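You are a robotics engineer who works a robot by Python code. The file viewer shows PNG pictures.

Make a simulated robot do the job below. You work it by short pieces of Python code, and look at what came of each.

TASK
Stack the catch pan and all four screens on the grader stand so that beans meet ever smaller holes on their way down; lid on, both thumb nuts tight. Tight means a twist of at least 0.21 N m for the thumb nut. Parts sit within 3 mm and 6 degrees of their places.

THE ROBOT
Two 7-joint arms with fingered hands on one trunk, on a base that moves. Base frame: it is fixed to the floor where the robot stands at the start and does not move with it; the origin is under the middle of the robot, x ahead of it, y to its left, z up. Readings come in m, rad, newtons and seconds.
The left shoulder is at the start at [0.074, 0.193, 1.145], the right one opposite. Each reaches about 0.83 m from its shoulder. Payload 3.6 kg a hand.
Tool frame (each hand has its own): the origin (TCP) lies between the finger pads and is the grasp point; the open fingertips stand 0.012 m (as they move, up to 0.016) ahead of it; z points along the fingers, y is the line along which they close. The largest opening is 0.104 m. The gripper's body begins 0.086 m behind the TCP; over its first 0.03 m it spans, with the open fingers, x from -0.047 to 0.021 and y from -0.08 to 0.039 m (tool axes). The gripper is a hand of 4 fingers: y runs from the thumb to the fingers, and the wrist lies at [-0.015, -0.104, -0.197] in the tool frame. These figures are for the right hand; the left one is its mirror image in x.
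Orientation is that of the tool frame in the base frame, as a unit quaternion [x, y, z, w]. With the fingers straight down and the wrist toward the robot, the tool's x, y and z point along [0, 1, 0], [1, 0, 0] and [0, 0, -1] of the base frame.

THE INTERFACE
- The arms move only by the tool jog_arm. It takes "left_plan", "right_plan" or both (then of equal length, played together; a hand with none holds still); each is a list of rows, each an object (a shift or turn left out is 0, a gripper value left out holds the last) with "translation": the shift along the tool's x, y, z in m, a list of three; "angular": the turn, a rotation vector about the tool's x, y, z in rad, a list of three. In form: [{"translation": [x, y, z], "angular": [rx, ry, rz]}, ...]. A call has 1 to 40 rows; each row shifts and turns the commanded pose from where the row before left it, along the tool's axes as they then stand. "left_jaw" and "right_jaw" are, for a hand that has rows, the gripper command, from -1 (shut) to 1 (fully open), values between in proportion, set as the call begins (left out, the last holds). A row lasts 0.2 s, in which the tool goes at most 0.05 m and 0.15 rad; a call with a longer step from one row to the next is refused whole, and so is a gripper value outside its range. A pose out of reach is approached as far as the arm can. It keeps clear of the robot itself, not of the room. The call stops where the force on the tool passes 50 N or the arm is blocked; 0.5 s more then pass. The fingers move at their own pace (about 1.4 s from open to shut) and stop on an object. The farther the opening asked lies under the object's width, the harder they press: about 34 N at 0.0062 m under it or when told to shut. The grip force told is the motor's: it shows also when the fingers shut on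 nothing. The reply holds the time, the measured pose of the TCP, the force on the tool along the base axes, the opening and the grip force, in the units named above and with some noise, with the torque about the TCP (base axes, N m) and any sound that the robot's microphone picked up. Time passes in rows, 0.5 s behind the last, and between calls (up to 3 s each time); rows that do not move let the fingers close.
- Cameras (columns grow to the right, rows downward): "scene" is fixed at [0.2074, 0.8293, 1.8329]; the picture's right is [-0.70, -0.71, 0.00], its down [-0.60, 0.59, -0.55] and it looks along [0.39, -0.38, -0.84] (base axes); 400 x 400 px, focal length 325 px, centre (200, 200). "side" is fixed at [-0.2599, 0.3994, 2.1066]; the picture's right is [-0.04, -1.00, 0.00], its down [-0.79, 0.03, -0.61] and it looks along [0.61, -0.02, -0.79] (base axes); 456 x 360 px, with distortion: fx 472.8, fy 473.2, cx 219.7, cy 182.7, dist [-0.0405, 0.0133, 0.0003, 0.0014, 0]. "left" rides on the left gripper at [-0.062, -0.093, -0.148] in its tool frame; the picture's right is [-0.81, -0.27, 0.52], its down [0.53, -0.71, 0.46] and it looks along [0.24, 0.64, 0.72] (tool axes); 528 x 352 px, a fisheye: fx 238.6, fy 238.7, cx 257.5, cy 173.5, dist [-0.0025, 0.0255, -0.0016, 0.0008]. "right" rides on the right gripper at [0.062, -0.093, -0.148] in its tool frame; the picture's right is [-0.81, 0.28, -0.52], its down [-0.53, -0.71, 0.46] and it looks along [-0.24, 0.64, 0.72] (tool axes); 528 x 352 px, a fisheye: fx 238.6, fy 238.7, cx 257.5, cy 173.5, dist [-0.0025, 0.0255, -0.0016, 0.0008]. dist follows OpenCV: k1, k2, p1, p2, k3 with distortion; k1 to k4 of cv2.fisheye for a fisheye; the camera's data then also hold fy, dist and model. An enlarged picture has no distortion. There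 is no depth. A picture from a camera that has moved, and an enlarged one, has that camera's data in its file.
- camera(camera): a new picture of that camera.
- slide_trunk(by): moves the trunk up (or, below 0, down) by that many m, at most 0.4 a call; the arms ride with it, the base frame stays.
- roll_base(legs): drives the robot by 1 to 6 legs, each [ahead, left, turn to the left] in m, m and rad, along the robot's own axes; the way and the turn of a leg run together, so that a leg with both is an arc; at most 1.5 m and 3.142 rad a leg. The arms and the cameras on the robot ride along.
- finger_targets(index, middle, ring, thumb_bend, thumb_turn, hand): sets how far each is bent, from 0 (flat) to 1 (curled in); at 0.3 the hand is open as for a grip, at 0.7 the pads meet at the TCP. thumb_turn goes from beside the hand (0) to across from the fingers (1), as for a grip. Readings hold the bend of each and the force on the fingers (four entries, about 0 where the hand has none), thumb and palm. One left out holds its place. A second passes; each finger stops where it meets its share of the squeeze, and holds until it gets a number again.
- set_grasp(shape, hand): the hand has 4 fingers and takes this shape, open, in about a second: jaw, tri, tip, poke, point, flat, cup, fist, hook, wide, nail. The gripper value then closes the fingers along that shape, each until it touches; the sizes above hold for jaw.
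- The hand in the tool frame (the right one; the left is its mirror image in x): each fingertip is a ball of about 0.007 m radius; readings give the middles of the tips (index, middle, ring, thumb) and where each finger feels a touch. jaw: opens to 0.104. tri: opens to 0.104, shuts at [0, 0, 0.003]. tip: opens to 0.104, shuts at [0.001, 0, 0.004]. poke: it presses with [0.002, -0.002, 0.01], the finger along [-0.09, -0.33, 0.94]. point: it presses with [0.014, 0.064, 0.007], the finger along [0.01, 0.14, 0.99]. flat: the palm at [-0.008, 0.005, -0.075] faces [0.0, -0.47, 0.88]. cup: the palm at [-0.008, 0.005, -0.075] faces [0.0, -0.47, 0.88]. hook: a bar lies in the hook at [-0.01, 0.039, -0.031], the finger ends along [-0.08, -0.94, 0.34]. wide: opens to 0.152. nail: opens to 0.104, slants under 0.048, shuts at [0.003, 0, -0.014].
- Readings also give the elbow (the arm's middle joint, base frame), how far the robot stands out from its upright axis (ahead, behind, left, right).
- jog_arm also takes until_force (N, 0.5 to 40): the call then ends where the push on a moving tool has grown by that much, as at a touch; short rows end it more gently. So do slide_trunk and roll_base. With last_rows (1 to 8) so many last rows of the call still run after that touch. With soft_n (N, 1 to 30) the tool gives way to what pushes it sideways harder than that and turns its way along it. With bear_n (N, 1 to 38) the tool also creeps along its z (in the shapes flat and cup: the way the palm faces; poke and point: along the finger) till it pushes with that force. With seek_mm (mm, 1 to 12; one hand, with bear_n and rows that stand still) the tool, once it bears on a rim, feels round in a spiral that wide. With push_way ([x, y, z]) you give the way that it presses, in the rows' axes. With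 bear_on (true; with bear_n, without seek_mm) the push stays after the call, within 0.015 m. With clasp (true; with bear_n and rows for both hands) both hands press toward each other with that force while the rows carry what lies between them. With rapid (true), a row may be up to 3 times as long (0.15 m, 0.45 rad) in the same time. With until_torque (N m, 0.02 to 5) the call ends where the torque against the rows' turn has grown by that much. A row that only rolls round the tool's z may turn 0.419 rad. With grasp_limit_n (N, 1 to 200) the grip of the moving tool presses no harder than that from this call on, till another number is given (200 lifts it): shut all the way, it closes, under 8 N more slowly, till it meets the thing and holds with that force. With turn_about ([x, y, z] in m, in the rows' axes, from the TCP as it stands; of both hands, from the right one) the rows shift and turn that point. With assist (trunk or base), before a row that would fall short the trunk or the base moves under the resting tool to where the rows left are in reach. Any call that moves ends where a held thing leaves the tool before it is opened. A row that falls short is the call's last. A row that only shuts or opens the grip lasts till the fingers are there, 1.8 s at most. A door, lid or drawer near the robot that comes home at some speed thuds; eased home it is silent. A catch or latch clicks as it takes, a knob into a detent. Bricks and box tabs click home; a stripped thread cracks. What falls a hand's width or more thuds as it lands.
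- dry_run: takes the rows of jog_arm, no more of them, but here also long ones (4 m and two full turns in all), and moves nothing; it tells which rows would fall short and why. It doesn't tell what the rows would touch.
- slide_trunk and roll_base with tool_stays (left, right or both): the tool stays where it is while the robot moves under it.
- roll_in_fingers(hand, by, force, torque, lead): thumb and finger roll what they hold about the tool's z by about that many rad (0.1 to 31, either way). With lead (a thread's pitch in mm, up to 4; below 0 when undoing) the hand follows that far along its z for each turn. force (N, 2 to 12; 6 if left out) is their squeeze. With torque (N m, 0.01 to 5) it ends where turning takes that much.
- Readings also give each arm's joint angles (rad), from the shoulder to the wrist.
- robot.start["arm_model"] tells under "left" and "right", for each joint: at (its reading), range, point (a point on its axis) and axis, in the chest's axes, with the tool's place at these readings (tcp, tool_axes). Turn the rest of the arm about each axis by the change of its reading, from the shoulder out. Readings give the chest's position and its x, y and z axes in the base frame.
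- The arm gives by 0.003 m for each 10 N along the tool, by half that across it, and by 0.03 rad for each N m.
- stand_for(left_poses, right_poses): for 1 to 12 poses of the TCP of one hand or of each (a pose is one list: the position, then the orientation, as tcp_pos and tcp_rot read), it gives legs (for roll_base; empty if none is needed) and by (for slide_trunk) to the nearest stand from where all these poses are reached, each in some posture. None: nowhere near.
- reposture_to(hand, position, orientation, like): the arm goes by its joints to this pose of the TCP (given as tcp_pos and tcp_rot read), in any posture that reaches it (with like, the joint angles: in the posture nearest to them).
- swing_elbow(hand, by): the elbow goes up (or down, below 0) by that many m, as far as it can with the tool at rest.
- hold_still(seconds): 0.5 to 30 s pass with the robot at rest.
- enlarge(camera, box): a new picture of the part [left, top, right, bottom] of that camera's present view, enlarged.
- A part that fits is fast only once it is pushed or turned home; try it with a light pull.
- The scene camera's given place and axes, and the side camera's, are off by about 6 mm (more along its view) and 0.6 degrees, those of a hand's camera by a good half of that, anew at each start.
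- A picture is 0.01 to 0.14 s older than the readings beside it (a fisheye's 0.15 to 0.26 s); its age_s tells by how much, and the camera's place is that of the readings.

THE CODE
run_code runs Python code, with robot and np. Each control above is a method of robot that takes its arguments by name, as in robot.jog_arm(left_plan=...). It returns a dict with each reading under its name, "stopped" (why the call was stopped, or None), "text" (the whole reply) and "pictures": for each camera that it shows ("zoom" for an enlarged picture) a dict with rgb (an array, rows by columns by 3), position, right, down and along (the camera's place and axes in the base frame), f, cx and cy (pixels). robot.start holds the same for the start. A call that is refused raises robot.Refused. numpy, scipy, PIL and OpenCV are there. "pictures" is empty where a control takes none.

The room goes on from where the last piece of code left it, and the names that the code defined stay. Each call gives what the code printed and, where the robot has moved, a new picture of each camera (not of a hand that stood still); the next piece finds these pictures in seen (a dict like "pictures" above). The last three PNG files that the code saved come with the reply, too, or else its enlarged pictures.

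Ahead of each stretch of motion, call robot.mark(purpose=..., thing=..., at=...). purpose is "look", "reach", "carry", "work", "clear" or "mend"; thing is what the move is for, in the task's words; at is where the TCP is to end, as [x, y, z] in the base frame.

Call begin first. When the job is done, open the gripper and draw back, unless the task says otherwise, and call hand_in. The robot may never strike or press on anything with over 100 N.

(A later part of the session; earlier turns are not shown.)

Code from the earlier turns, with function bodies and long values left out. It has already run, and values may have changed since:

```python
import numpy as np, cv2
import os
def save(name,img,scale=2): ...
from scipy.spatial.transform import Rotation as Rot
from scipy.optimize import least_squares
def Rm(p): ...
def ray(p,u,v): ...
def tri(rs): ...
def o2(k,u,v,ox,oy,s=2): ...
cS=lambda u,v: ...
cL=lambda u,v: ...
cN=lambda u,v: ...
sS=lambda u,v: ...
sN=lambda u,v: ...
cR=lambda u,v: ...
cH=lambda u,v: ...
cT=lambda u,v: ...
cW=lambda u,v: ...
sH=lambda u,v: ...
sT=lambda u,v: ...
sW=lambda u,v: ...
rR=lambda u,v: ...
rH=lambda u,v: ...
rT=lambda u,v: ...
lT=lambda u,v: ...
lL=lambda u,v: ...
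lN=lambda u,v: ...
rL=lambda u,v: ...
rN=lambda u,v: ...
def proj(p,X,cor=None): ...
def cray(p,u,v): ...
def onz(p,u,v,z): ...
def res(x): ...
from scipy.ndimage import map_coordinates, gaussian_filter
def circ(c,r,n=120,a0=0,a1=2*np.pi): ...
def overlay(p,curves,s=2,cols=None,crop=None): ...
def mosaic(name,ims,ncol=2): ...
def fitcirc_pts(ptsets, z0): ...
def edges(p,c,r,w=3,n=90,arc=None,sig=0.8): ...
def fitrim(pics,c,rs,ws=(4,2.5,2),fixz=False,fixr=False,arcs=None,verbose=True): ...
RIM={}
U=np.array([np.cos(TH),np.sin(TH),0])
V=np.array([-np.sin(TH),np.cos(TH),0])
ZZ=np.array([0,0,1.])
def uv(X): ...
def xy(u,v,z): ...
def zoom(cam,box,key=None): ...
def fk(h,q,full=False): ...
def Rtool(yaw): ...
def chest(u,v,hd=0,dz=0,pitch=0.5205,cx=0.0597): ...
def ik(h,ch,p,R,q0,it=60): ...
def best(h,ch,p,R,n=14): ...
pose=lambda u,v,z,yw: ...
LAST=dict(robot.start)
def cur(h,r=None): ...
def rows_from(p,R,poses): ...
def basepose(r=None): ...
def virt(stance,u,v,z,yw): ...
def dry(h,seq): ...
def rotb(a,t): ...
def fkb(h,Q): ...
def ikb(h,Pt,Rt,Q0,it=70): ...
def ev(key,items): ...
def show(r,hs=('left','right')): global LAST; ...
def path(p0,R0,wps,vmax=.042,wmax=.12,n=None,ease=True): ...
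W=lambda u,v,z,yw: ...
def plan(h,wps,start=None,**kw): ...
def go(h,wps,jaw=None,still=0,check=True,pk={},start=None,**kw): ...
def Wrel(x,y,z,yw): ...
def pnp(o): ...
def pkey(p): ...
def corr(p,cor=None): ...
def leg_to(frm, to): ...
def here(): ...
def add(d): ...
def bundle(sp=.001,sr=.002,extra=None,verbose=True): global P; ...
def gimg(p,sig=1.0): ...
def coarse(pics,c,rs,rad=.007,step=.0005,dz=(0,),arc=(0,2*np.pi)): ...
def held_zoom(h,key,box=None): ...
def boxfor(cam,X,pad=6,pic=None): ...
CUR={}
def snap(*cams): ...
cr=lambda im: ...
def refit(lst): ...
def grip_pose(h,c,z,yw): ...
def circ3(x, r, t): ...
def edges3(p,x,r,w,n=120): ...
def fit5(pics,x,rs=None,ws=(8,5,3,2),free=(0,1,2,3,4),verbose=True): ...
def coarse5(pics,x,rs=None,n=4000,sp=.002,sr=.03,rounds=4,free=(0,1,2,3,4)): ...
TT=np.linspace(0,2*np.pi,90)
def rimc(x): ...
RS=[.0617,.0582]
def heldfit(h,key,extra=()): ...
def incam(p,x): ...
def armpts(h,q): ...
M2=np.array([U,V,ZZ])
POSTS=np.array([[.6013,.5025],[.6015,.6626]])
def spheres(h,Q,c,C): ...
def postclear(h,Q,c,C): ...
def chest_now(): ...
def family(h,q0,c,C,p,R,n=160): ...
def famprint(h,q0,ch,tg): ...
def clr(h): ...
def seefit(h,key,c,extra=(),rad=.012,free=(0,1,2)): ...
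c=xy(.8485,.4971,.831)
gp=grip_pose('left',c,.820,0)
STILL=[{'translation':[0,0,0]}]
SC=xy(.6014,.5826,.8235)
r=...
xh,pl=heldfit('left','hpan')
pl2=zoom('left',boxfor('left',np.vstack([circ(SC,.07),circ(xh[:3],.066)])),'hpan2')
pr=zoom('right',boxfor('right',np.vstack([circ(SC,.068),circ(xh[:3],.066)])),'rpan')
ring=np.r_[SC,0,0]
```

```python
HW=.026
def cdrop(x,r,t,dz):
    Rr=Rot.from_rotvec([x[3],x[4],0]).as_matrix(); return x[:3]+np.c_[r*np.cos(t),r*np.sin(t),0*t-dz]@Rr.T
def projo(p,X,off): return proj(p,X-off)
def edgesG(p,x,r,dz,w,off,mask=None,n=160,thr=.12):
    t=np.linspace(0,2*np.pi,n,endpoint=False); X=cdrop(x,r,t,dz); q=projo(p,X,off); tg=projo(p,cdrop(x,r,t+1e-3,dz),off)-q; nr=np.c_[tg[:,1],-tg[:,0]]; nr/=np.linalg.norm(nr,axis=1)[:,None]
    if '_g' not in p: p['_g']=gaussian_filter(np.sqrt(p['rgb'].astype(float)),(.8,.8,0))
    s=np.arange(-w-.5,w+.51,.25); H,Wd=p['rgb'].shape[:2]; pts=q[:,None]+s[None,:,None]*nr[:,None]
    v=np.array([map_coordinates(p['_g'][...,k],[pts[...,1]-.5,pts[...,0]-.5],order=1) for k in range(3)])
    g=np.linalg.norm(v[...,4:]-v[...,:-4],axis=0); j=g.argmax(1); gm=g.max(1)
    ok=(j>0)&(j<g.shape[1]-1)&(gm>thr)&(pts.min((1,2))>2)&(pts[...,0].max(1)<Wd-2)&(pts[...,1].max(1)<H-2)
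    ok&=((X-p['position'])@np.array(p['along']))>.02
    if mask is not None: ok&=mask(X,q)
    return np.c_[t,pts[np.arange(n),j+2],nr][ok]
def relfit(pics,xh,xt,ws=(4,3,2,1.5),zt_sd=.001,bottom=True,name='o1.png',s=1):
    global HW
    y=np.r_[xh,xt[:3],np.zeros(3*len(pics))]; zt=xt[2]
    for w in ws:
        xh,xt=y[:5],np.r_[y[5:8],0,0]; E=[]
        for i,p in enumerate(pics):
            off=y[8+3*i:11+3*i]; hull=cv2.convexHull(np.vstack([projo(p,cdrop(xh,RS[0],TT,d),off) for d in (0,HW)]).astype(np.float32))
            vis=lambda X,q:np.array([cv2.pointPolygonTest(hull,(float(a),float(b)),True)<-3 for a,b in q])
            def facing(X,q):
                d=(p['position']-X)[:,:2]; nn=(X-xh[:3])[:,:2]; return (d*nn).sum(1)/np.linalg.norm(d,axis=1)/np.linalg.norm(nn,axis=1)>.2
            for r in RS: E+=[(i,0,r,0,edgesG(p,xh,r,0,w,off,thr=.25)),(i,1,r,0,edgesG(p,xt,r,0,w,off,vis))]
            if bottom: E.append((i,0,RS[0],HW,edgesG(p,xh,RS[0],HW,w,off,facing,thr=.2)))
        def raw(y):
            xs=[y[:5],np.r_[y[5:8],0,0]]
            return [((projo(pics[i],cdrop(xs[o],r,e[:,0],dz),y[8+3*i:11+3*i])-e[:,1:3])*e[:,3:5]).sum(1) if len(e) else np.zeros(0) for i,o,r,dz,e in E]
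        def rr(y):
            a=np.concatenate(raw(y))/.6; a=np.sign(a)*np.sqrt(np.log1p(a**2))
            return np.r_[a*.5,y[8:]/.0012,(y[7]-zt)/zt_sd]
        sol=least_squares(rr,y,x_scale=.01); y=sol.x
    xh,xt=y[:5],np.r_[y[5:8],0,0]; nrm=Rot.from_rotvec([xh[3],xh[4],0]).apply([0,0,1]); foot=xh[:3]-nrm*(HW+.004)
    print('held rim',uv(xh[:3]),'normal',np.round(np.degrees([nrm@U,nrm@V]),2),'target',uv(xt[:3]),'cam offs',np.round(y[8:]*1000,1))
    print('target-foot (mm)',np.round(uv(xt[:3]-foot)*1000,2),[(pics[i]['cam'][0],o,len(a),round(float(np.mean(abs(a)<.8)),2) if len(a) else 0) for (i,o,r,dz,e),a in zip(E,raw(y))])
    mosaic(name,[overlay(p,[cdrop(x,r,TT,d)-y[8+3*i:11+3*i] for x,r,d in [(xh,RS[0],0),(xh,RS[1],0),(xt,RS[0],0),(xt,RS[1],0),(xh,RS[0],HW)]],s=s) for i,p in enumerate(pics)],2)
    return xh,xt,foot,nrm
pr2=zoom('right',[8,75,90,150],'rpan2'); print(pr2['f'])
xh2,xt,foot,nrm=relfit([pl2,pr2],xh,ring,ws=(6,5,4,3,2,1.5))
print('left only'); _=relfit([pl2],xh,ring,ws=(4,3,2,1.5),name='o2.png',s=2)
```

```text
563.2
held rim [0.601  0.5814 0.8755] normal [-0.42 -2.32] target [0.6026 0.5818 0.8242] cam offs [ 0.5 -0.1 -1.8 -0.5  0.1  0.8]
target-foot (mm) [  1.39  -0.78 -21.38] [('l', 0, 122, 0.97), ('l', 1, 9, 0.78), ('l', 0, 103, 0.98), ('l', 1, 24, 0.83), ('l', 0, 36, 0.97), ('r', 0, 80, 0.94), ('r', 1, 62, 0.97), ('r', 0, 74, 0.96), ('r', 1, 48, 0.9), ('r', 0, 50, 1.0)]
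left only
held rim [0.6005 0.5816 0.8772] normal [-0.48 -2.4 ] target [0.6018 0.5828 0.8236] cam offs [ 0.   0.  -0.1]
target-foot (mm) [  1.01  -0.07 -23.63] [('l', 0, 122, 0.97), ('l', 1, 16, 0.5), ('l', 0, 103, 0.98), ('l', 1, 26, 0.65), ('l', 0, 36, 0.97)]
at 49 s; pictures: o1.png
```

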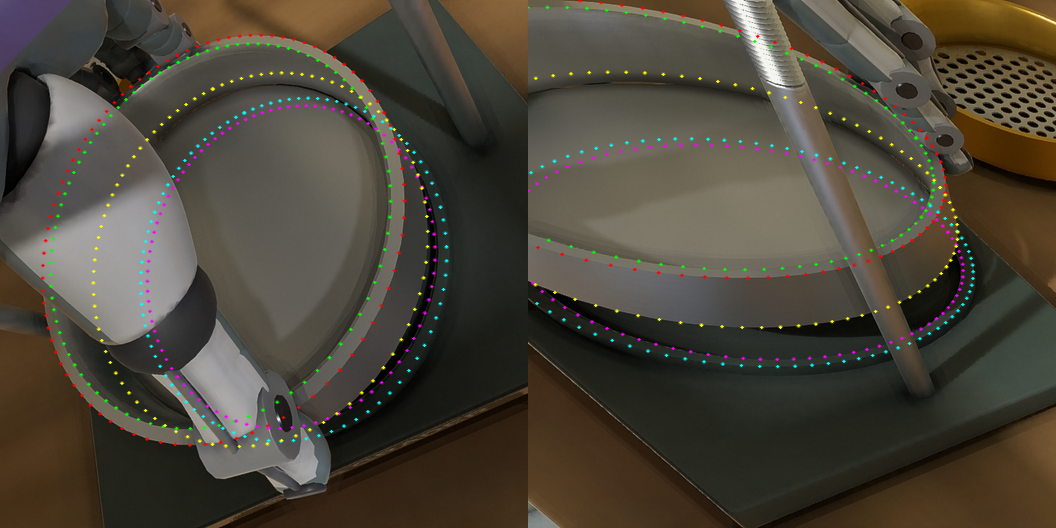

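```python
def place_rows(h,foot,nrm,xt,over=.011,step=.003):
    T,R=cur(h); ax=np.cross(nrm,ZZ); Rc=Rot.from_rotvec(ax/np.linalg.norm(ax)*np.arccos(nrm@ZZ)); d=xt[:3]-foot; gap=-d[2]; poses=[]
    def at(f,down):
        Rf=Rot.from_rotvec(Rc.as_rotvec()*f).as_matrix(); return foot+Rf@(T-foot)+np.array([d[0]*f,d[1]*f,-down]),Rf@R
    n1=max(3,int(np.ceil((gap-.006)/.005)))
    for k in range(1,n1+1): poses.append(at(min(1,k/(n1-.5)),(gap-.006)*k/n1))
    dn=gap-.006
    while dn<gap+over-1e-6: dn+=step; poses.append(at(1,dn))
    return rows_from(T,R,poses),gap
def place(h,foot,nrm,xt,force=4):
    rows,gap=place_rows(h,foot,nrm,xt); z0=cur(h)[0][2]
    r=show(robot.jog_arm(**{h+'_plan':rows},until_force=force),(h,))
    print('went down %.1f mm past the first touch height'%((z0-cur(h)[0][2]-gap)*1000)); return r
r=place('left',foot,nrm,xt)
snap('left','right')
xh,pl=heldfit('left','hpan3'); pr3=zoom('right',[8,75,90,150],'rpan3')
mosaic('o1.png',[overlay(pl,rimc(xh),s=1),overlay(pr3,[],s=1)],2)
```

```text
t 51.4 stopped: stopped in row 8 (left hand): the force on the tool changed by as much as was asked; the commanded pose now lies on the row's line, as far along as the tool got base [0.1517 0.5196] 0.07
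left uvz [0.6031 0.5786 0.8435] yaw -0.19 tilt [-0.49 -2.07] F [-1.0, 0.2, -1.5] M [-0.05, 0.01, -0.01] w 0.116 g 15.0
   q [2.182, 0.593, -2.072, 2.239, 0.674, -1.283, 1.915] elbow [0.5  0.87 1.16] ff [12.7, 5.0, 4.1, 0.0, 21.2, 0.0]
  * left_touch [[-0.006, 0.0594, -0.0099], [0.0103, 0.0591, 0.0018], [0.0246, 0.0561, -0.0006], [-0.0002, -0.062, -0.0094]]
  * right_touch [[0.0057, 0.0578, -0.0089], [-0.0093, 0.0594, 0.0023], [-0.0253, 0.056, -0.0026], [-0.0007, -0.0621, -0.0082]]
  * left joints allow a turn about the tool's z of [1.047, -1.571]
  * stops so far 1
  * stopped in row 8 (left hand) the force on the tool changed by as much as was asked; the commanded pose now lies on the row's line, as far along as the tool got
went down 0.8 mm past the first touch height
fit uvz [0.6022 0.5826 0.8557] normal(u,v deg) [-0.02  2.14] n 162 inl 0.94
in tool [ 0.0035 -0.001  -0.0123] tilt in tool [-0.0658  0.5151]
at 51 s; pictures: scene, left, side, o1.png
```

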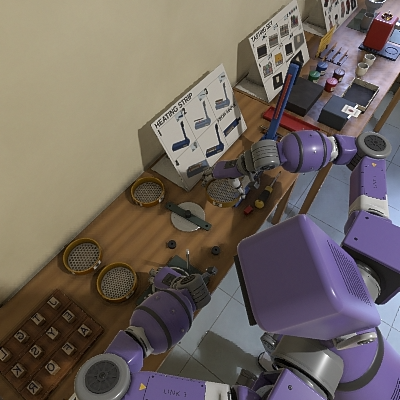

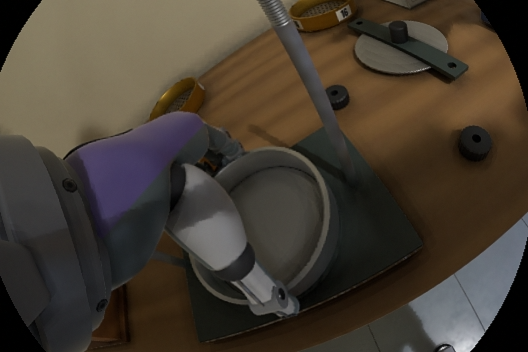

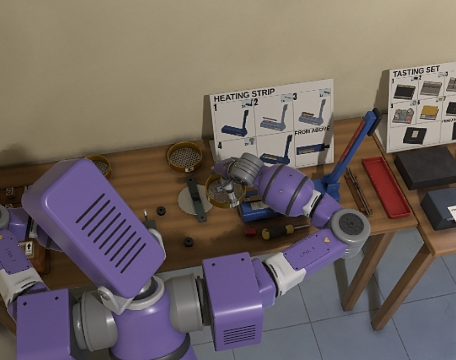

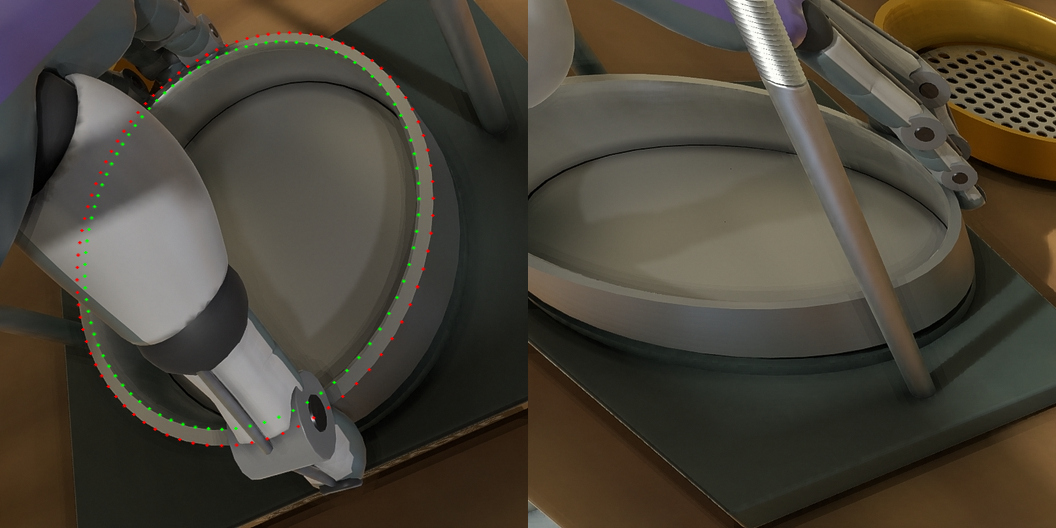

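```python
print(pr2['position'],pr3['position'],pr2['along'],pr3['along'])
def same_pose(p,ref):
    q=dict(p)
    for k in ('position','right','down','along'): q[k]=ref[k]
    q.pop('_R',None); return q
pr3s=same_pose(pr3,pr2)
pl3=zoom('left',boxfor('left',np.vstack([circ(SC,.07),circ(xh[:3],.066)])),'hpan4')
xa,xt2,foot2,nrm2=relfit([pl3,pr3s],xh,np.r_[xt[:3],0,0],ws=(6,5,4,3,2,1.5),zt_sd=.0005,s=1)
# right camera alone, ring from the earlier picture
off=np.array([-.0005,.0001,.0008])
xr=fit5([pr3s],np.r_[xa[:3]-off,xa[3:]],ws=(3,2)); xr0=fit5([pr2],np.r_[xh2[:3]-off,xh2[3:]],ws=(3,2))
a=zoom('right',[30,95,90,150]); 
mosaic('o2.png',[overlay(a,[],s=2)],1)
```

```text
[0.4842 0.3769 1.1134] [0.484  0.3768 1.1134] [ 0.6864  0.0402 -0.7261] [ 0.6864  0.0401 -0.7261]
held rim [0.6031 0.5822 0.8545] normal [-0.07  2.13] target [-259009.3204   86136.5179       0.8242] cam offs [ 1.  -0.3 -1.2 -1.   0.3  1.2]
target-foot (mm) [-2.5901e+08  8.6136e+07 -2.9000e-01] [('l', 0, 122, 0.98), ('l', 1, 0, 0), ('l', 0, 100, 0.96), ('l', 1, 0, 0), ('l', 0, 34, 1.0), ('r', 0, 93, 0.96), ('r', 1, 0, 0), ('r', 0, 80, 0.94), ('r', 1, 0, 0), ('r', 0, 56, 0.96)]
fit uvz [0.6042 0.5819 0.8531] normal(u,v deg) [-0.01  2.13] n 128 inl 0.92
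fit uvz [0.6016 0.5815 0.8745] normal(u,v deg) [-0.38 -2.35] n 117 inl 0.96
at 51 s; pictures: o1.png, o2.png
```

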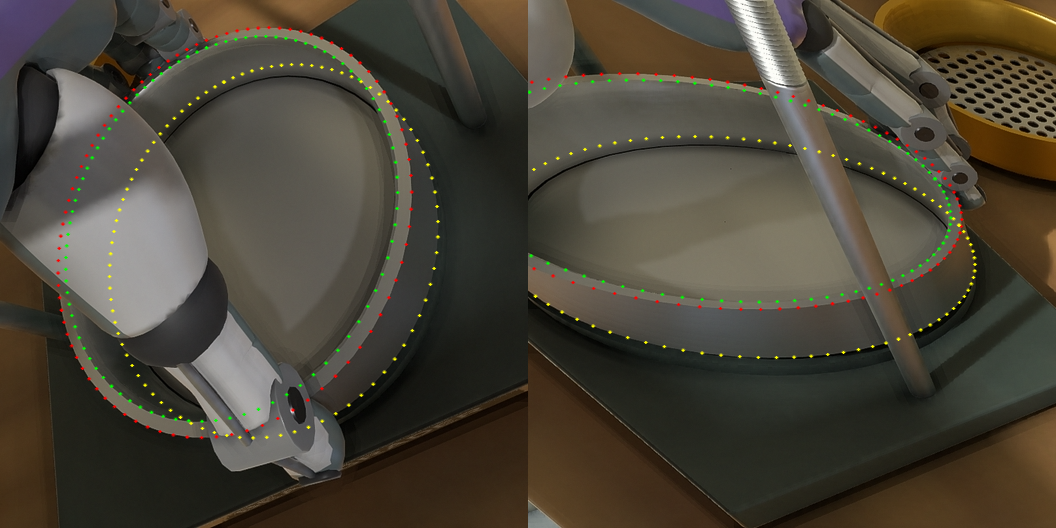

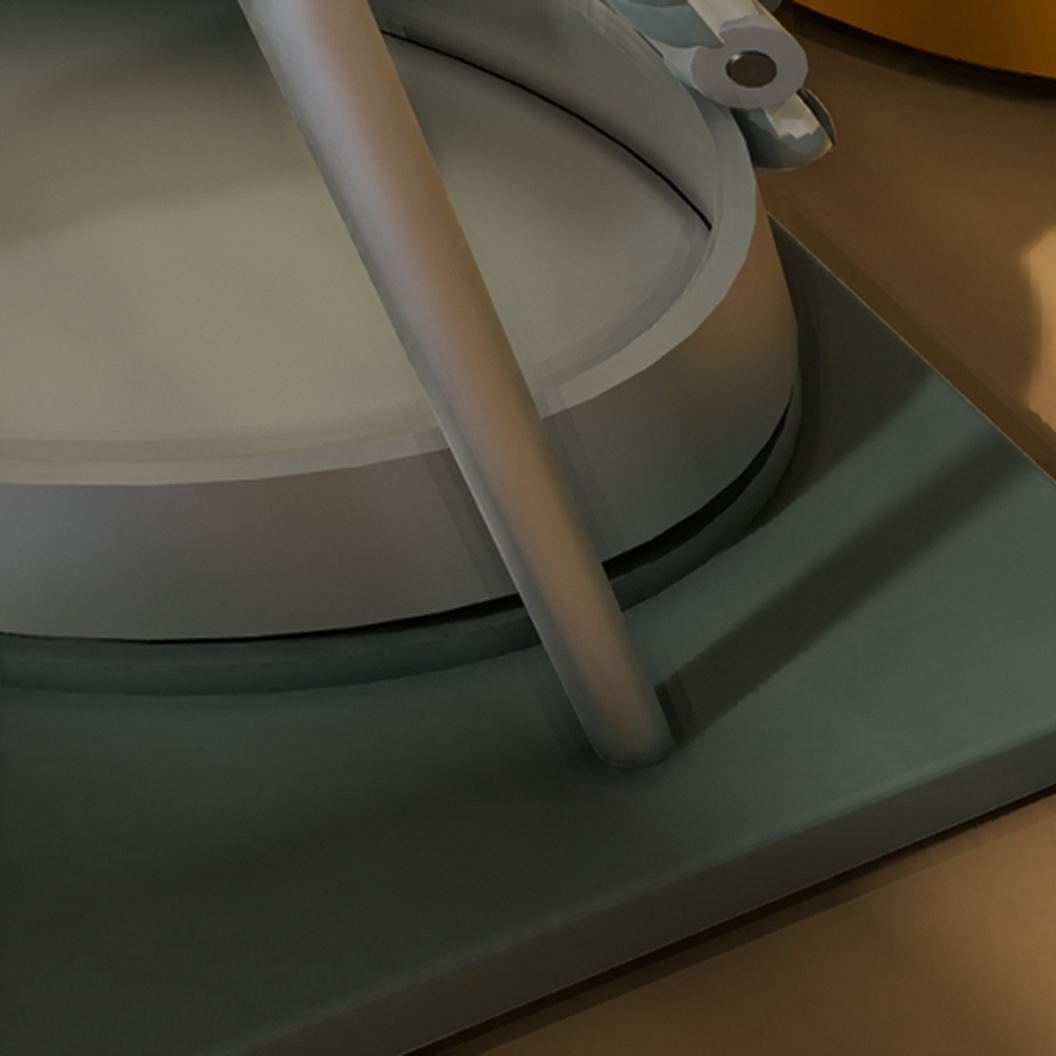

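```python
def nudge(h,foot,nrm,du,dv,down,step=.0012,force=4,nlev=3):
    T,R=cur(h); ax=np.cross(nrm,ZZ); rv=ax/max(np.linalg.norm(ax),1e-9)*np.arccos(min(1,nrm@ZZ)); d=du*U+dv*V
    poses=[(T+d,R)]; n=int(np.ceil(down/step))
    for k in range(1,n+1):
        Rf=Rot.from_rotvec(rv*min(1,k/nlev)).as_matrix(); poses.append((foot+Rf@(T-foot)+d-ZZ*down*k/n,Rf@R))
    r=show(robot.jog_arm(**{h+'_plan':rows_from(T,R,poses)},until_force=force),(h,)); print('down',(T[2]-cur(h)[0][2])*1000); return r
r=nudge('left',foot2,nrm2,-.0005,.0009,.0084)
xh,pl=heldfit('left','hpan5'); pr4=same_pose(zoom('right',[8,75,90,150],'rpan4'),pr2)
xr=fit5([pr4],coarse5([pr4],np.r_[xh[:3]-[0,0,.0025],xh[3:]]),ws=(3,2))
a=zoom('right',[30,95,90,150]); mosaic('o2.png',[overlay(a,[],s=1),overlay(pr4,rimc(xr),s=1)],2)
```

```text
t 53.2 stopped: stopped in row 7 (left hand): the force on the tool changed by as much as was asked; the commanded pose now lies on the row's line, as far along as the tool got base [0.1517 0.5197] 0.07
left uvz [0.6032 0.5778 0.8422] yaw -0.18 tilt [-0.34 -0.14] F [-0.6, -0.4, -0.1] M [0.01, -0.06, 0.06] w 0.116 g 14.8
   q [2.176, 0.564, -2.073, 2.225, 0.686, -1.314, 1.909] elbow [0.5  0.86 1.16] ff [12.3, 4.8, 4.6, 0.1, 21.7, 0.0]
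  * left_touch [[-0.0062, 0.0579, -0.0106], [0.0099, 0.0598, 0.0009], [0.0249, 0.056, 0.0001], [-0.0002, -0.0619, -0.0085]]
  * right_touch [[0.006, 0.0575, -0.0093], [-0.0098, 0.0596, 0.0023], [-0.0247, 0.056, -0.0024], [0.0004, -0.0618, -0.0093]]
  * left joints allow a turn about the tool's z of [1.047, -1.396]
  * stops so far 1
  * stopped in row 7 (left hand) the force on the tool changed by as much as was asked; the commanded pose now lies on the row's line, as far along as the tool got
down 1.3000000000000789
fit uvz [0.6023 0.5817 0.854 ] normal(u,v deg) [-0.07 -0.  ] n 161 inl 0.96
in tool [ 0.0039 -0.001  -0.0118] tilt in tool [0.1398 0.4044]
fit uvz [0.6038 0.5813 0.8502] normal(u,v deg) [-0.07 -0.05] n 126 inl 0.94
at 53 s; pictures: scene, side, o2.png
```

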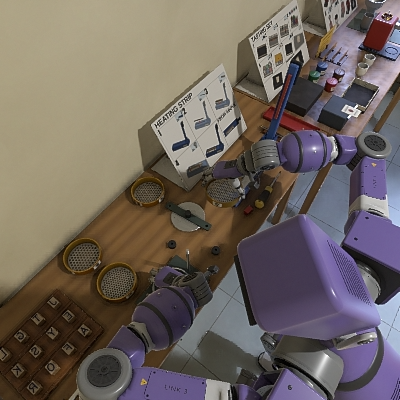

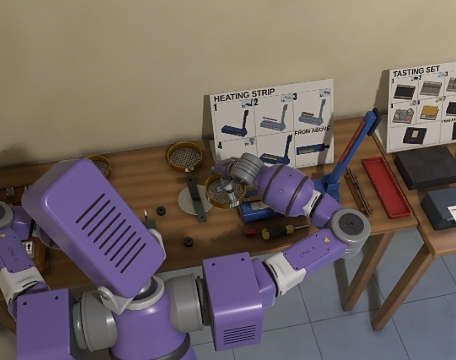

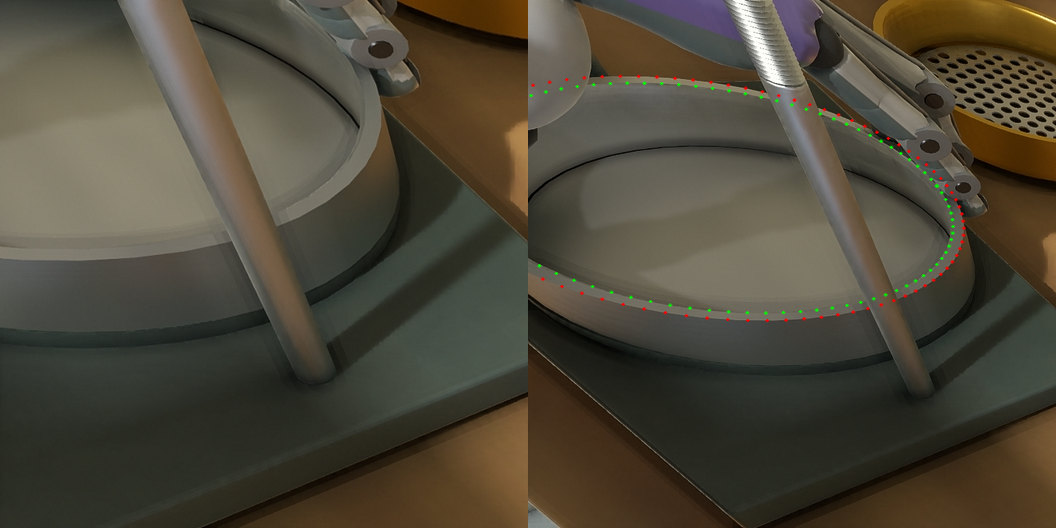

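```python
def follow(h,poses):
    c,C=chest_now(); q=np.array(LAST[h+'_joint angles']); Qs=[]
    for p,R in poses:
        q2=ik(h,(c,C),p,R,q,25); q=q if q2 is None else q2; Qs.append(q)
    return np.array(Qs)
def toolclear(h,poses,held):
    sg=1 if h=='right' else -1; out=[]
    pts=[(x*sg,y,z,.009) for x in (.006,-.011,-.028) for y,z in ((.08,-.005),(.075,-.03),(.055,-.06),(.035,-.086))]+[(0,y,z,.013) for y,z in ((-.078,-.005),(-.068,-.03),(-.055,-.06))]+[(0,-.04,-.085,.022)]
    if held: pts+=[(-.005*sg+.058*np.cos(a),.058*np.sin(a),z,.004) for a in np.linspace(0,6.28,48) for z in (-.007,.017)]
    pts=np.array(pts)
    for p,R in poses:
        S=(p+pts[:,:3]@R.T)@M2.T
        out.append(min((np.sqrt(((S[:,:2]-pp)**2).sum(1)+np.maximum(0,S[:,2]-.979)**2)-pts[:,3]-.004).min() for pp in POSTS))
    return np.array(out)
def check(h,poses,held=False):
    Qs=follow(h,poses); a=postclear(h,Qs,*chest_now()); b=toolclear(h,poses,held)
    print(h,'arm-post',np.round(a*1000).astype(int),'\n   hand-post',np.round(b*1000).astype(int)); return Qs,min(a.min(),b.min())
def armarm(QL,QR):
    SL,RL=spheres('left',QL,*chest_now()); SR,RR=spheres('right',QR,*chest_now())
    return (np.linalg.norm(SL[:,:,None]-SR[:,None],axis=-1)-RL[:,None]-RR[None]).min((1,2))
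def pad(ps,start,n,pre=0):
    ps=[start]*pre+ps; return ps+[ps[-1]]*(n-len(ps))
def go2(pl_,pr_,**kw):
    rl=rows_from(*cur('left'),pl_); rr_=rows_from(*cur('right'),pr_)
    t=robot.dry_run(left_plan=rl,right_plan=rr_)['text']
    if not t.startswith('every row'): print('NOT MOVED',t); return None
    return show(robot.jog_arm(left_plan=rl,right_plan=rr_,**kw))
robot.mark(purpose='clear',thing='catch pan',at=[float(v) for v in cur('left')[0]+[0,0,.05]])
r=show(robot.jog_arm(left_plan=STILL,left_jaw=.9),('left',))
T,R=cur('left'); g14=grip_pose('left',RIM['14'],.89,-50)
PL=path(T,R,[(T+[0,0,.045],Rtool(0)),W(.68,.58,.925,-8),W(.745,.62,.925,-30),g14])
s12=grip_pose('right',SC,.90,15)
PR=path(*cur('right'),[W(.625,.37,1.02,15),W(.603,.545,1.03,15),(s12[0]+[0,0,.10],s12[1]),s12])
n=len(PR)+4+2; PL=pad(PL,cur('left'),n); PR=pad(PR,cur('right'),n,4)
QL,_=check('left',PL); QR,_=check('right',PR,True); print('arm-arm',np.round(armarm(QL,QR)*1000))
print(robot.dry_run(left_plan=rows_from(*cur('left'),PL),right_plan=rows_from(*cur('right'),PR))['text'])
```

```text
t 54.7 stopped: None base [0.1517 0.5197] 0.07
left uvz [0.6033 0.5778 0.842 ] yaw -0.34 tilt [-0.5  -0.12] F [0.2, -0.3, 0.7] M [-0.02, 0.0, 0.0] w 0.1443 g 0.0
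   q [2.176, 0.565, -2.073, 2.225, 0.688, -1.312, 1.908] elbow [0.5  0.86 1.16] ff [0.0, 0.1, 0.1, 0.1, 0.1, 0.0]
  * left_mean force [-0.29, 0.18, 0.19]
  * right_mean force [0.08, -0.36, -1.86]
  * right_touch [[0.0065, 0.0586, -0.0089], [-0.0094, 0.0592, 0.0027], [-0.0259, 0.0565, -0.0023], [0.0011, -0.0622, -0.0086]]
  * left joints allow a turn about the tool's z of [1.047, -1.396]
  * stops so far 1
left arm-post [33 33 37 50 52 59 68 78 77 66 62 62 62 62 62 62 62 62 62] 
   hand-post [ 55  55  53  60  48  44  50  60  73  89 102 109 109 109 109 109 109 109 109]
right arm-post [233 233 233 233 225 208 186 163 139 121 111 110 109  86  54  37  31  31  31] 
   hand-post [185 185 185 185 173 148 112  76  41  23  44  39  17  14  14  14  14  14  14]
arm-arm [191. 180. 174. 181. 194. 202. 205. 201. 191. 183. 170. 146. 110.  85.  81.  85.  89.  89.  89.]
every row is in reach
left fingertips at the last pose, as now bent (base frame): [[0.701, 0.722, 0.901], [0.713, 0.735, 0.9], [0.724, 0.747, 0.903], [0.585, 0.83, 0.901]]
right fingertips at the last pose, as now bent (base frame): [[0.557, 0.708, 0.901], [0.564, 0.692, 0.898], [0.568, 0.676, 0.9], [0.438, 0.649, 0.903]]
at 55 s; pictures: scene, left, side
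```

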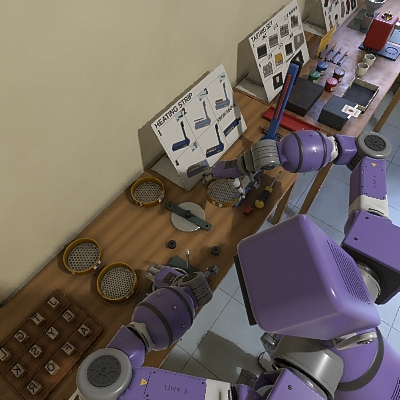

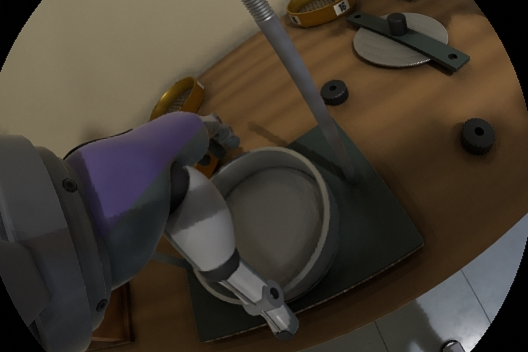

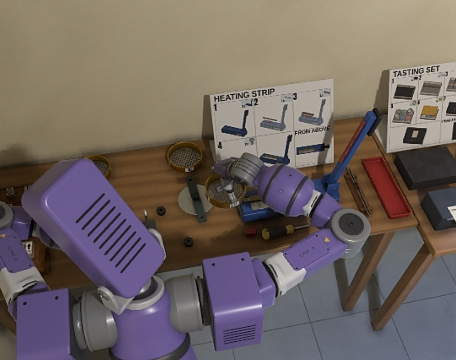

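```python
s12=grip_pose('right',SC+.001*U,.895,15)
PR=path(*cur('right'),[W(.625,.365,1.028,15),W(.604,.545,1.04,15),(s12[0]+[0,0,.117],s12[1]),s12])
n=len(PR)+4+2; PL=pad(PL[:len(PL)],cur('left'),n); PR=pad(PR,cur('right'),n,4)
print(np.round(toolclear('right',PR,True)*1000))
robot.mark(purpose='carry',thing='screen 12',at=[float(v) for v in s12[0]-[0,0,.028]])
r=go2(PL,PR); print(clr('left'),clr('right'))
```

```text
[185. 185. 185. 185. 175. 152. 120.  88.  55.  34.  42.  56.  35.  21.  14.  14.  14.  14.  14.  14.]
t 58.8 stopped: None base [0.1517 0.5197] 0.07
left uvz [0.7589 0.665  0.8905] yaw -49.56 tilt [-0.19 -0.17] F [-0.8, -0.2, -0.1] M [0.01, 0.01, 0.02] w 0.1439 g 0.0
   q [2.161, 0.77, -1.88, 1.473, 1.822, -0.691, -0.276] elbow [0.47 0.91 1.16] ff [0.0, 0.0, 0.0, 0.0, 0.1, 0.1]
right uvz [0.6015 0.59   0.893 ] yaw 15.14 tilt [-0.18  0.32] F [0.2, -0.2, -2.4] M [0.02, -0.01, 0.0] w 0.1145 g 15.0
   q [1.986, 0.307, -1.665, 2.054, -2.361, 1.468, -1.592] elbow [0.53 0.26 1.11] ff [11.0, 6.7, 5.2, 0.0, 21.8, 0.0]
  * left_mean force [-0.26, -0.14, -0.11]
  * right_mean force [0.34, 0.35, -1.9]
  * right_touch [[0.0068, 0.0573, -0.0084], [-0.01, 0.0593, 0.0018], [-0.0247, 0.0568, -0.0021], [0.0006, -0.0615, -0.0084]]
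  * left joints allow a turn about the tool's z of [1.047, -0.175]
  * right joints allow a turn about the tool's z of [1.92, -1.047]
  * stops so far 1
0.062431033224610494 0.03204913160161646
at 59 s; pictures: scene, right, left, side
```

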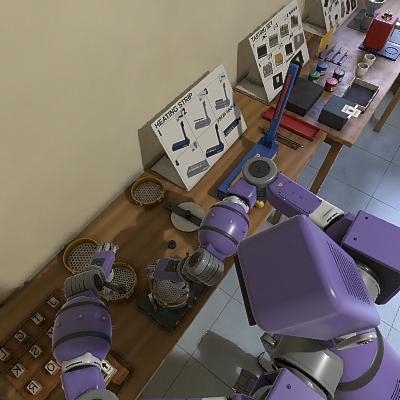

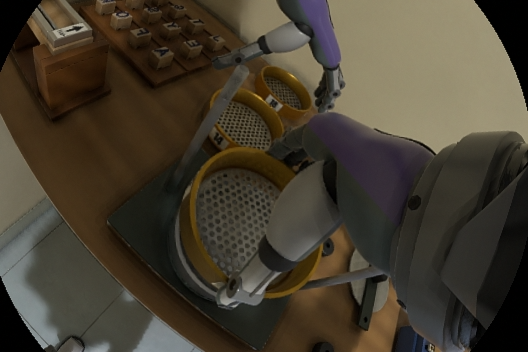

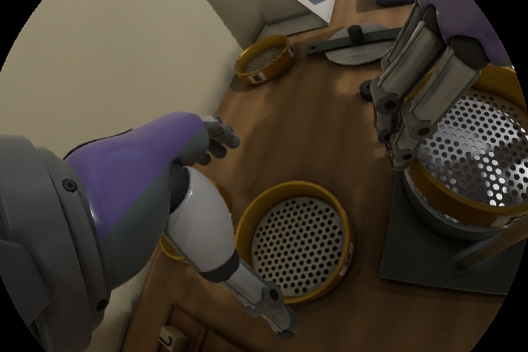

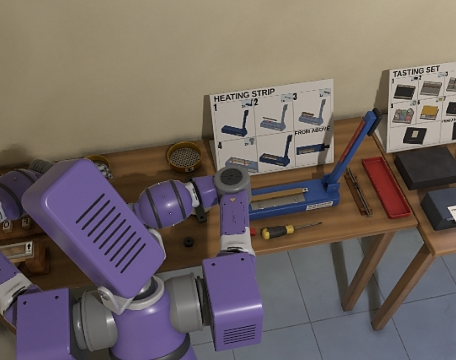

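```python
def boxfor(cam,X,pad=6,pic=None):
    p=pic or CUR[cam]; q=proj(p,X); H,Wd=p['rgb'].shape[:2]; lo=np.maximum(q.min(0)-pad,0); hi=np.minimum(q.max(0)+pad,[Wd,H])
    return [lo[0],lo[1],hi[0],hi[1]]
xh,ph=heldfit('right','h12e'); snap('left','scene')
top=np.r_[xy(.6025,.582,.851),0,0]
both=np.vstack([circ(top[:3],.065),circ(xh[:3],.065)])
p1=zoom('right',boxfor('right',both),'q1'); p2=zoom('left',[395,120,500,245],'q2'); p3=zoom('scene',[138,256,205,323],'q3')
print(p1['f'],p2['f'],p3['f'])
xh2,xt,foot,nrm=relfit([p1,p2,p3],xh,top,ws=(7,6,5,4,3,2,1.5))
_=relfit([p1,p3],xh2,xt,ws=(4,3,2,1.5),name='o3.png')
_=relfit([p1,p2],xh2,xt,ws=(4,3,2,1.5),name='o3.png')
os.remove('o3.png')
```

```text
fit uvz [0.6028 0.5847 0.9023] normal(u,v deg) [ 0.52 -1.44] n 177 inl 0.95
in tool [-0.0054 -0.0001 -0.0094] tilt in tool [ 1.1769 -0.0359]
623.2 549.6 1938.1
held rim [0.6029 0.5854 0.9025] normal [ 0.55 -1.36] target [0.6025 0.582  0.8512] cam offs [-0.   0.6  0.2  0.2 -0.1 -0.8 -0.2 -0.5  0.2]
target-foot (mm) [ -0.14  -4.1  -21.29] [('r', 0, 115, 0.92), ('r', 1, 41, 0.93), ('r', 0, 116, 0.95), ('r', 1, 31, 1.0), ('r', 0, 29, 1.0), ('l', 0, 11, 0.73), ('l', 1, 4, 0.5), ('l', 0, 31, 0.74), ('l', 1, 25, 0.84), ('l', 0, 15, 0.6), ('s', 0, 84, 0.87), ('s', 1, 42, 0.9), ('s', 0, 77, 0.78), ('s', 1, 18, 0.83), ('s', 0, 44, 0.73)]
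held rim [0.603  0.5853 0.9023] normal [ 0.54 -1.45] target [0.6026 0.582  0.8511] cam offs [ 0.1  0.6 -0.  -0.1 -0.6  0.2]
target-foot (mm) [ -0.16  -4.11 -21.18] [('r', 0, 116, 0.93), ('r', 1, 39, 0.97), ('r', 0, 115, 0.92), ('r', 1, 31, 0.94), ('r', 0, 28, 1.0), ('s', 0, 86, 0.88), ('s', 1, 42, 0.9), ('s', 0, 76, 0.8), ('s', 1, 18, 0.83), ('s', 0, 43, 0.86)]
held rim [0.6029 0.5848 0.9024] normal [ 0.54 -1.46] target [0.6025 0.5815 0.8511] cam offs [ 0.1  0.1  0.1 -0.1 -0.1  0. ]
target-foot (mm) [ -0.16  -4.08 -21.29] [('r', 0, 116, 0.93), ('r', 1, 41, 0.95), ('r', 0, 116, 0.91), ('r', 1, 31, 0.94), ('r', 0, 29, 1.0), ('l', 0, 11, 0.45), ('l', 1, 4, 0.0), ('l', 0, 29, 0.72), ('l', 1, 23, 0.91), ('l', 0, 21, 0.81)]
at 59 s; pictures: o1.png
```

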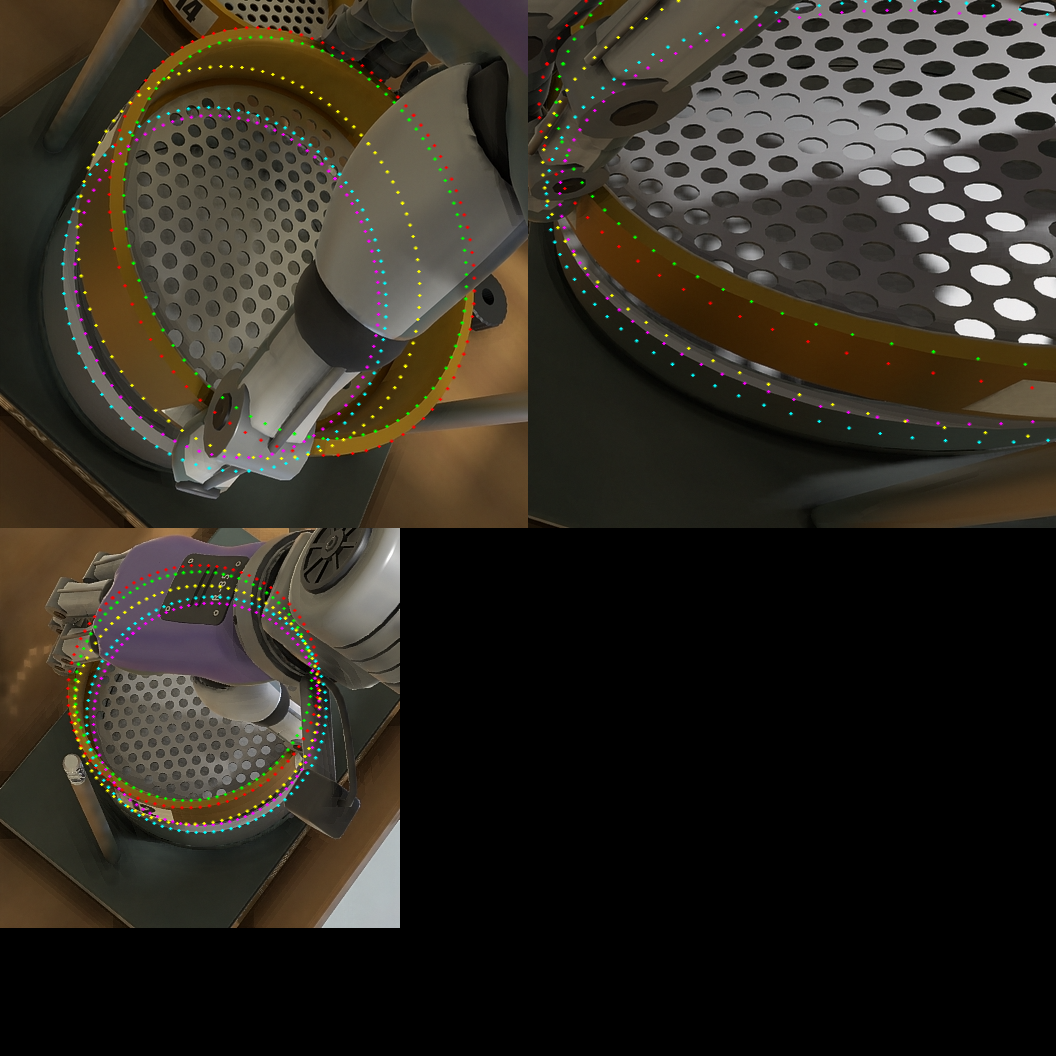

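```python
def vispts(p,xh,xt,off=np.zeros(3)):
    t=np.linspace(0,2*np.pi,100,endpoint=False); hull=cv2.convexHull(np.vstack([projo(p,cdrop(xh,RS[0],TT,d),off) for d in (0,HW)]).astype(np.float32))
    X=[cdrop(xh,r,t,0) for r in RS]
    for r in RS:
        Y=cdrop(xt,r,t,0); X.append(Y[np.array([cv2.pointPolygonTest(hull,(float(a),float(b)),True)<-2 for a,b in projo(p,Y,off)])])
    Y=cdrop(xh,RS[0],t,HW); X.append(Y[((p['position']-Y)[:,:2]*(Y-xh[:3])[:,:2]).sum(1)>0]); return np.vstack(X)
def coarse_off(p,xh,xt,rad=.006):
    X=vispts(p,xh,xt); X=X[((X-p['position'])@np.array(p['along']))>.03]; g=np.arange(-rad,rad+1e-9,.0005); D=np.array([[a,b,z] for a in g for b in g for z in (-.002,0,.002)])
    q=proj(p,(X[None]-D[:,None]).reshape(-1,3))-.5
    sc=map_coordinates(np.minimum(gimg(p),.25),[q[:,1],q[:,0]],order=1,cval=0).reshape(len(D),-1).mean(1); return D[sc.argmax()]
import inspect
def relfit(pics,xh,xt,ws=(4,3,2,1.5),zt_sd=.001,bottom=True,name='o1.png',s=1,offs=None):
    offs=[coarse_off(p,xh,xt) for p in pics] if offs is None else offs
    y=np.r_[xh,xt[:3],np.concatenate(offs)]; zt=xt[2]; y0=y.copy()
    for w in ws:
        xh,xt=y[:5],np.r_[y[5:8],0,0]; E=[]
        for i,p in enumerate(pics):
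            off=y[8+3*i:11+3*i]; hull=cv2.convexHull(np.vstack([projo(p,cdrop(xh,RS[0],TT,d),off) for d in (0,HW)]).astype(np.float32))
            vis=lambda X,q:np.array([cv2.pointPolygonTest(hull,(float(a),float(b)),True)<-3 for a,b in q])
            def facing(X,q):
                d=(p['position']-X)[:,:2]; nn=(X-xh[:3])[:,:2]; return (d*nn).sum(1)/np.linalg.norm(d,axis=1)/np.linalg.norm(nn,axis=1)>.2
            for r in RS: E+=[(i,0,r,0,edgesG(p,xh,r,0,w,off,thr=.2)),(i,1,r,0,edgesG(p,xt,r,0,w,off,vis))]
            if bottom: E.append((i,0,RS[0],HW,edgesG(p,xh,RS[0],HW,w,off,facing,thr=.2)))
        def raw(y):
            xs=[y[:5],np.r_[y[5:8],0,0]]
            return [((projo(pics[i],cdrop(xs[o],r,e[:,0],dz),y[8+3*i:11+3*i])-e[:,1:3])*e[:,3:5]).sum(1) if len(e) else np.zeros(0) for i,o,r,dz,e in E]
        def rr(y):
            a=np.concatenate(raw(y))/.6; a=np.sign(a)*np.sqrt(np.log1p(a**2))
            return np.r_[a*.5,y[8:]/.002,(y[7]-zt)/zt_sd,(y[5:7]-y0[5:7])/.01]
        sol=least_squares(rr,y,x_scale=.01); y=sol.x
    xh,xt=y[:5],np.r_[y[5:8],0,0]; nrm=Rot.from_rotvec([xh[3],xh[4],0]).apply([0,0,1]); foot=xh[:3]-nrm*(HW+.004)
    print('held rim',uv(xh[:3]),'normal',np.round(np.degrees([nrm@U,nrm@V]),2),'target',uv(xt[:3]),'cam offs',np.round(y[8:]*1000,1))
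    print('target-foot (mm)',np.round(uv(xt[:3]-foot)*1000,2),[(pics[i]['cam'][0],o,len(a),round(float(np.mean(abs(a)<.8)),2) if len(a) else 0) for (i,o,r,dz,e),a in zip(E,raw(y))])
    if name: mosaic(name,[overlay(p,[cdrop(x,r,TT,d)-y[8+3*i:11+3*i] for x,r,d in [(xh,RS[0],0),(xh,RS[1],0),(xt,RS[0],0),(xt,RS[1],0),(xh,RS[0],HW)]],s=s) for i,p in enumerate(pics)],min(3,len(pics)))
    return xh,xt,foot,nrm
xh2,xt,foot,nrm=relfit([p1,p2,p3],xh2,xt,ws=(5,4,3,2,1.5))
```

```text
held rim [0.6024 0.5843 0.9024] normal [ 0.51 -1.47] target [0.6019 0.5809 0.8512] cam offs [-0.4 -0.5  0.1  1.1  2.2 -0.4 -0.6 -1.6  0.4]
target-foot (mm) [ -0.19  -4.19 -21.17] [('r', 0, 115, 0.93), ('r', 1, 40, 0.95), ('r', 0, 116, 0.91), ('r', 1, 32, 0.91), ('r', 0, 28, 1.0), ('l', 0, 38, 0.79), ('l', 1, 43, 0.98), ('l', 0, 27, 0.78), ('l', 1, 17, 1.0), ('l', 0, 35, 0.86), ('s', 0, 84, 0.9), ('s', 1, 41, 0.93), ('s', 0, 74, 0.78), ('s', 1, 18, 0.83), ('s', 0, 41, 0.88)]
at 59 s; pictures: o1.png
```

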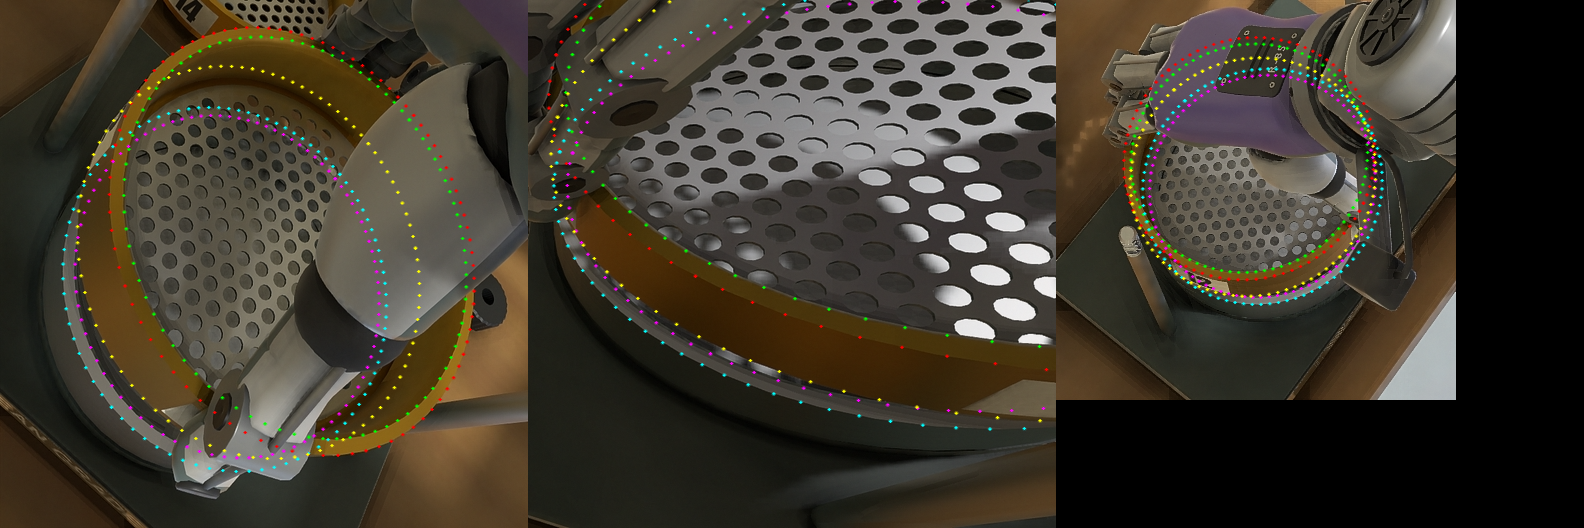

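```python
def approach(h,foot,nrm,xt,left=.005):
    T,R=cur(h); ax=np.cross(nrm,ZZ); rv=ax/np.linalg.norm(ax)*np.arccos(nrm@ZZ); d=xt[:3]-foot; d[2]+=left; poses=[]
    for f,g in [(.45,.25),(.85,.6),(1,.88),(1,1),(1,1),(1,1)]:
        Rf=Rot.from_rotvec(rv*f).as_matrix(); poses.append((foot+Rf@(T-foot)+d*[f,f,g],Rf@R))
    return show(robot.jog_arm(**{h+'_plan':rows_from(T,R,poses)}),(h,))
def track(pics,offs,x0,ws=(5,4,3,2,1.5),name='o1.png',xt=None,freecams=()):
    y=np.r_[x0,np.concatenate(offs)]; y0=y.copy()
    for w in ws:
        xh=y[:5]; E=[]
        for i,p in enumerate(pics):
            off=y[5+3*i:8+3*i]
            def facing(X,q):
                d=(p['position']-X)[:,:2]; nn=(X-xh[:3])[:,:2]; return (d*nn).sum(1)/np.linalg.norm(d,axis=1)/np.linalg.norm(nn,axis=1)>.2
            E+=[(i,r,0,edgesG(p,xh,r,0,w,off,thr=.2)) for r in RS]+[(i,RS[0],HW,edgesG(p,xh,RS[0],HW,w,off,facing,thr=.2))]
        raw=lambda y:[((projo(pics[i],cdrop(y[:5],r,e[:,0],dz),y[5+3*i:8+3*i])-e[:,1:3])*e[:,3:5]).sum(1) if len(e) else np.zeros(0) for i,r,dz,e in E]
        sd=np.repeat([.002 if i in freecams else .00005 for i in range(len(pics))],3)
        def rr(y):
            a=np.concatenate(raw(y))/.6; return np.r_[.5*np.sign(a)*np.sqrt(np.log1p(a**2)),(y[5:]-y0[5:])/sd]
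        y=least_squares(rr,y,x_scale=.01).x
    xh=y[:5]; nrm=Rot.from_rotvec([xh[3],xh[4],0]).apply([0,0,1]); foot=xh[:3]-nrm*(HW+.004)
    print('rim',uv(xh[:3]),'normal',np.round(np.degrees([nrm@U,nrm@V]),2),[(pics[i]['cam'][0],len(a),round(float(np.mean(abs(a)<.8)),2) if len(a) else 0) for (i,r,dz,e),a in zip(E,raw(y))])
    if xt is not None: print('target-foot (mm)',np.round(uv(xt[:3]-foot)*1000,2))
    if name: mosaic(name,[overlay(p,[cdrop(xh,r,TT,d)-y[5+3*i:8+3*i] for r,d in [(RS[0],0),(RS[1],0),(RS[0],HW)]],s=1) for i,p in enumerate(pics)],min(3,len(pics)))
    return xh,foot,nrm
o_r,o_l,o_s=np.array([-.4,-.5,.1])/1000,np.array([1.1,2.2,-.4])/1000,np.array([-.6,-1.6,.4])/1000
r=approach('right',foot,nrm,xt)
xh,ph=heldfit('right','h12f')
q2=same_pose(zoom('left',[395,120,500,245],'q2b'),p2); q3=zoom('scene',[138,256,205,323],'q3b')
x0=np.r_[xt[:3]+[0,0,.035],0,0]
xh3,foot3,nrm3=track([ph,q2,q3],[x0[:3]-xh[:3],o_l,o_s],x0,xt=xt,freecams=(0,))
```

```text
t 60.1 stopped: None base [0.1517 0.5196] 0.07
right uvz [0.6008 0.5844 0.8796] yaw 15.14 tilt [ 0.49 -1.52] F [0.1, 0.9, -1.7] M [0.01, 0.02, -0.01] w 0.1145 g 14.7
   q [1.97, 0.298, -1.7, 2.049, -2.398, 1.477, -1.587] elbow [0.53 0.26 1.11] ff [11.1, 6.7, 5.1, 0.0, 21.8, 0.0]
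  * left_mean force [0.02, 0.05, -0.26]
  * right_mean force [0.07, -0.12, -1.68]
  * right_touch [[0.0061, 0.0585, -0.009], [-0.0102, 0.0593, 0.0021], [-0.0248, 0.0565, -0.0024], [0.0004, -0.0613, -0.009]]
  * right joints allow a turn about the tool's z of [1.92, -1.047]
  * stops so far 1
fit uvz [0.6032 0.5786 0.8867] normal(u,v deg) [-0.09  0.24] n 171 inl 0.94
in tool [-0.0065  0.0008 -0.0069] tilt in tool [ 1.3318 -0.0498]
rim [0.6016 0.5801 0.8876] normal [-0.16  0.19] [('r', 121, 0.93), ('r', 112, 0.96), ('r', 33, 0.76), ('l', 40, 0.88), ('l', 34, 0.91), ('l', 29, 0.9), ('s', 80, 0.91), ('s', 70, 0.8), ('s', 50, 0.86)]
target-foot (mm) [ 0.17  0.95 -6.39]
at 60 s; pictures: scene, right, side, o1.png
```

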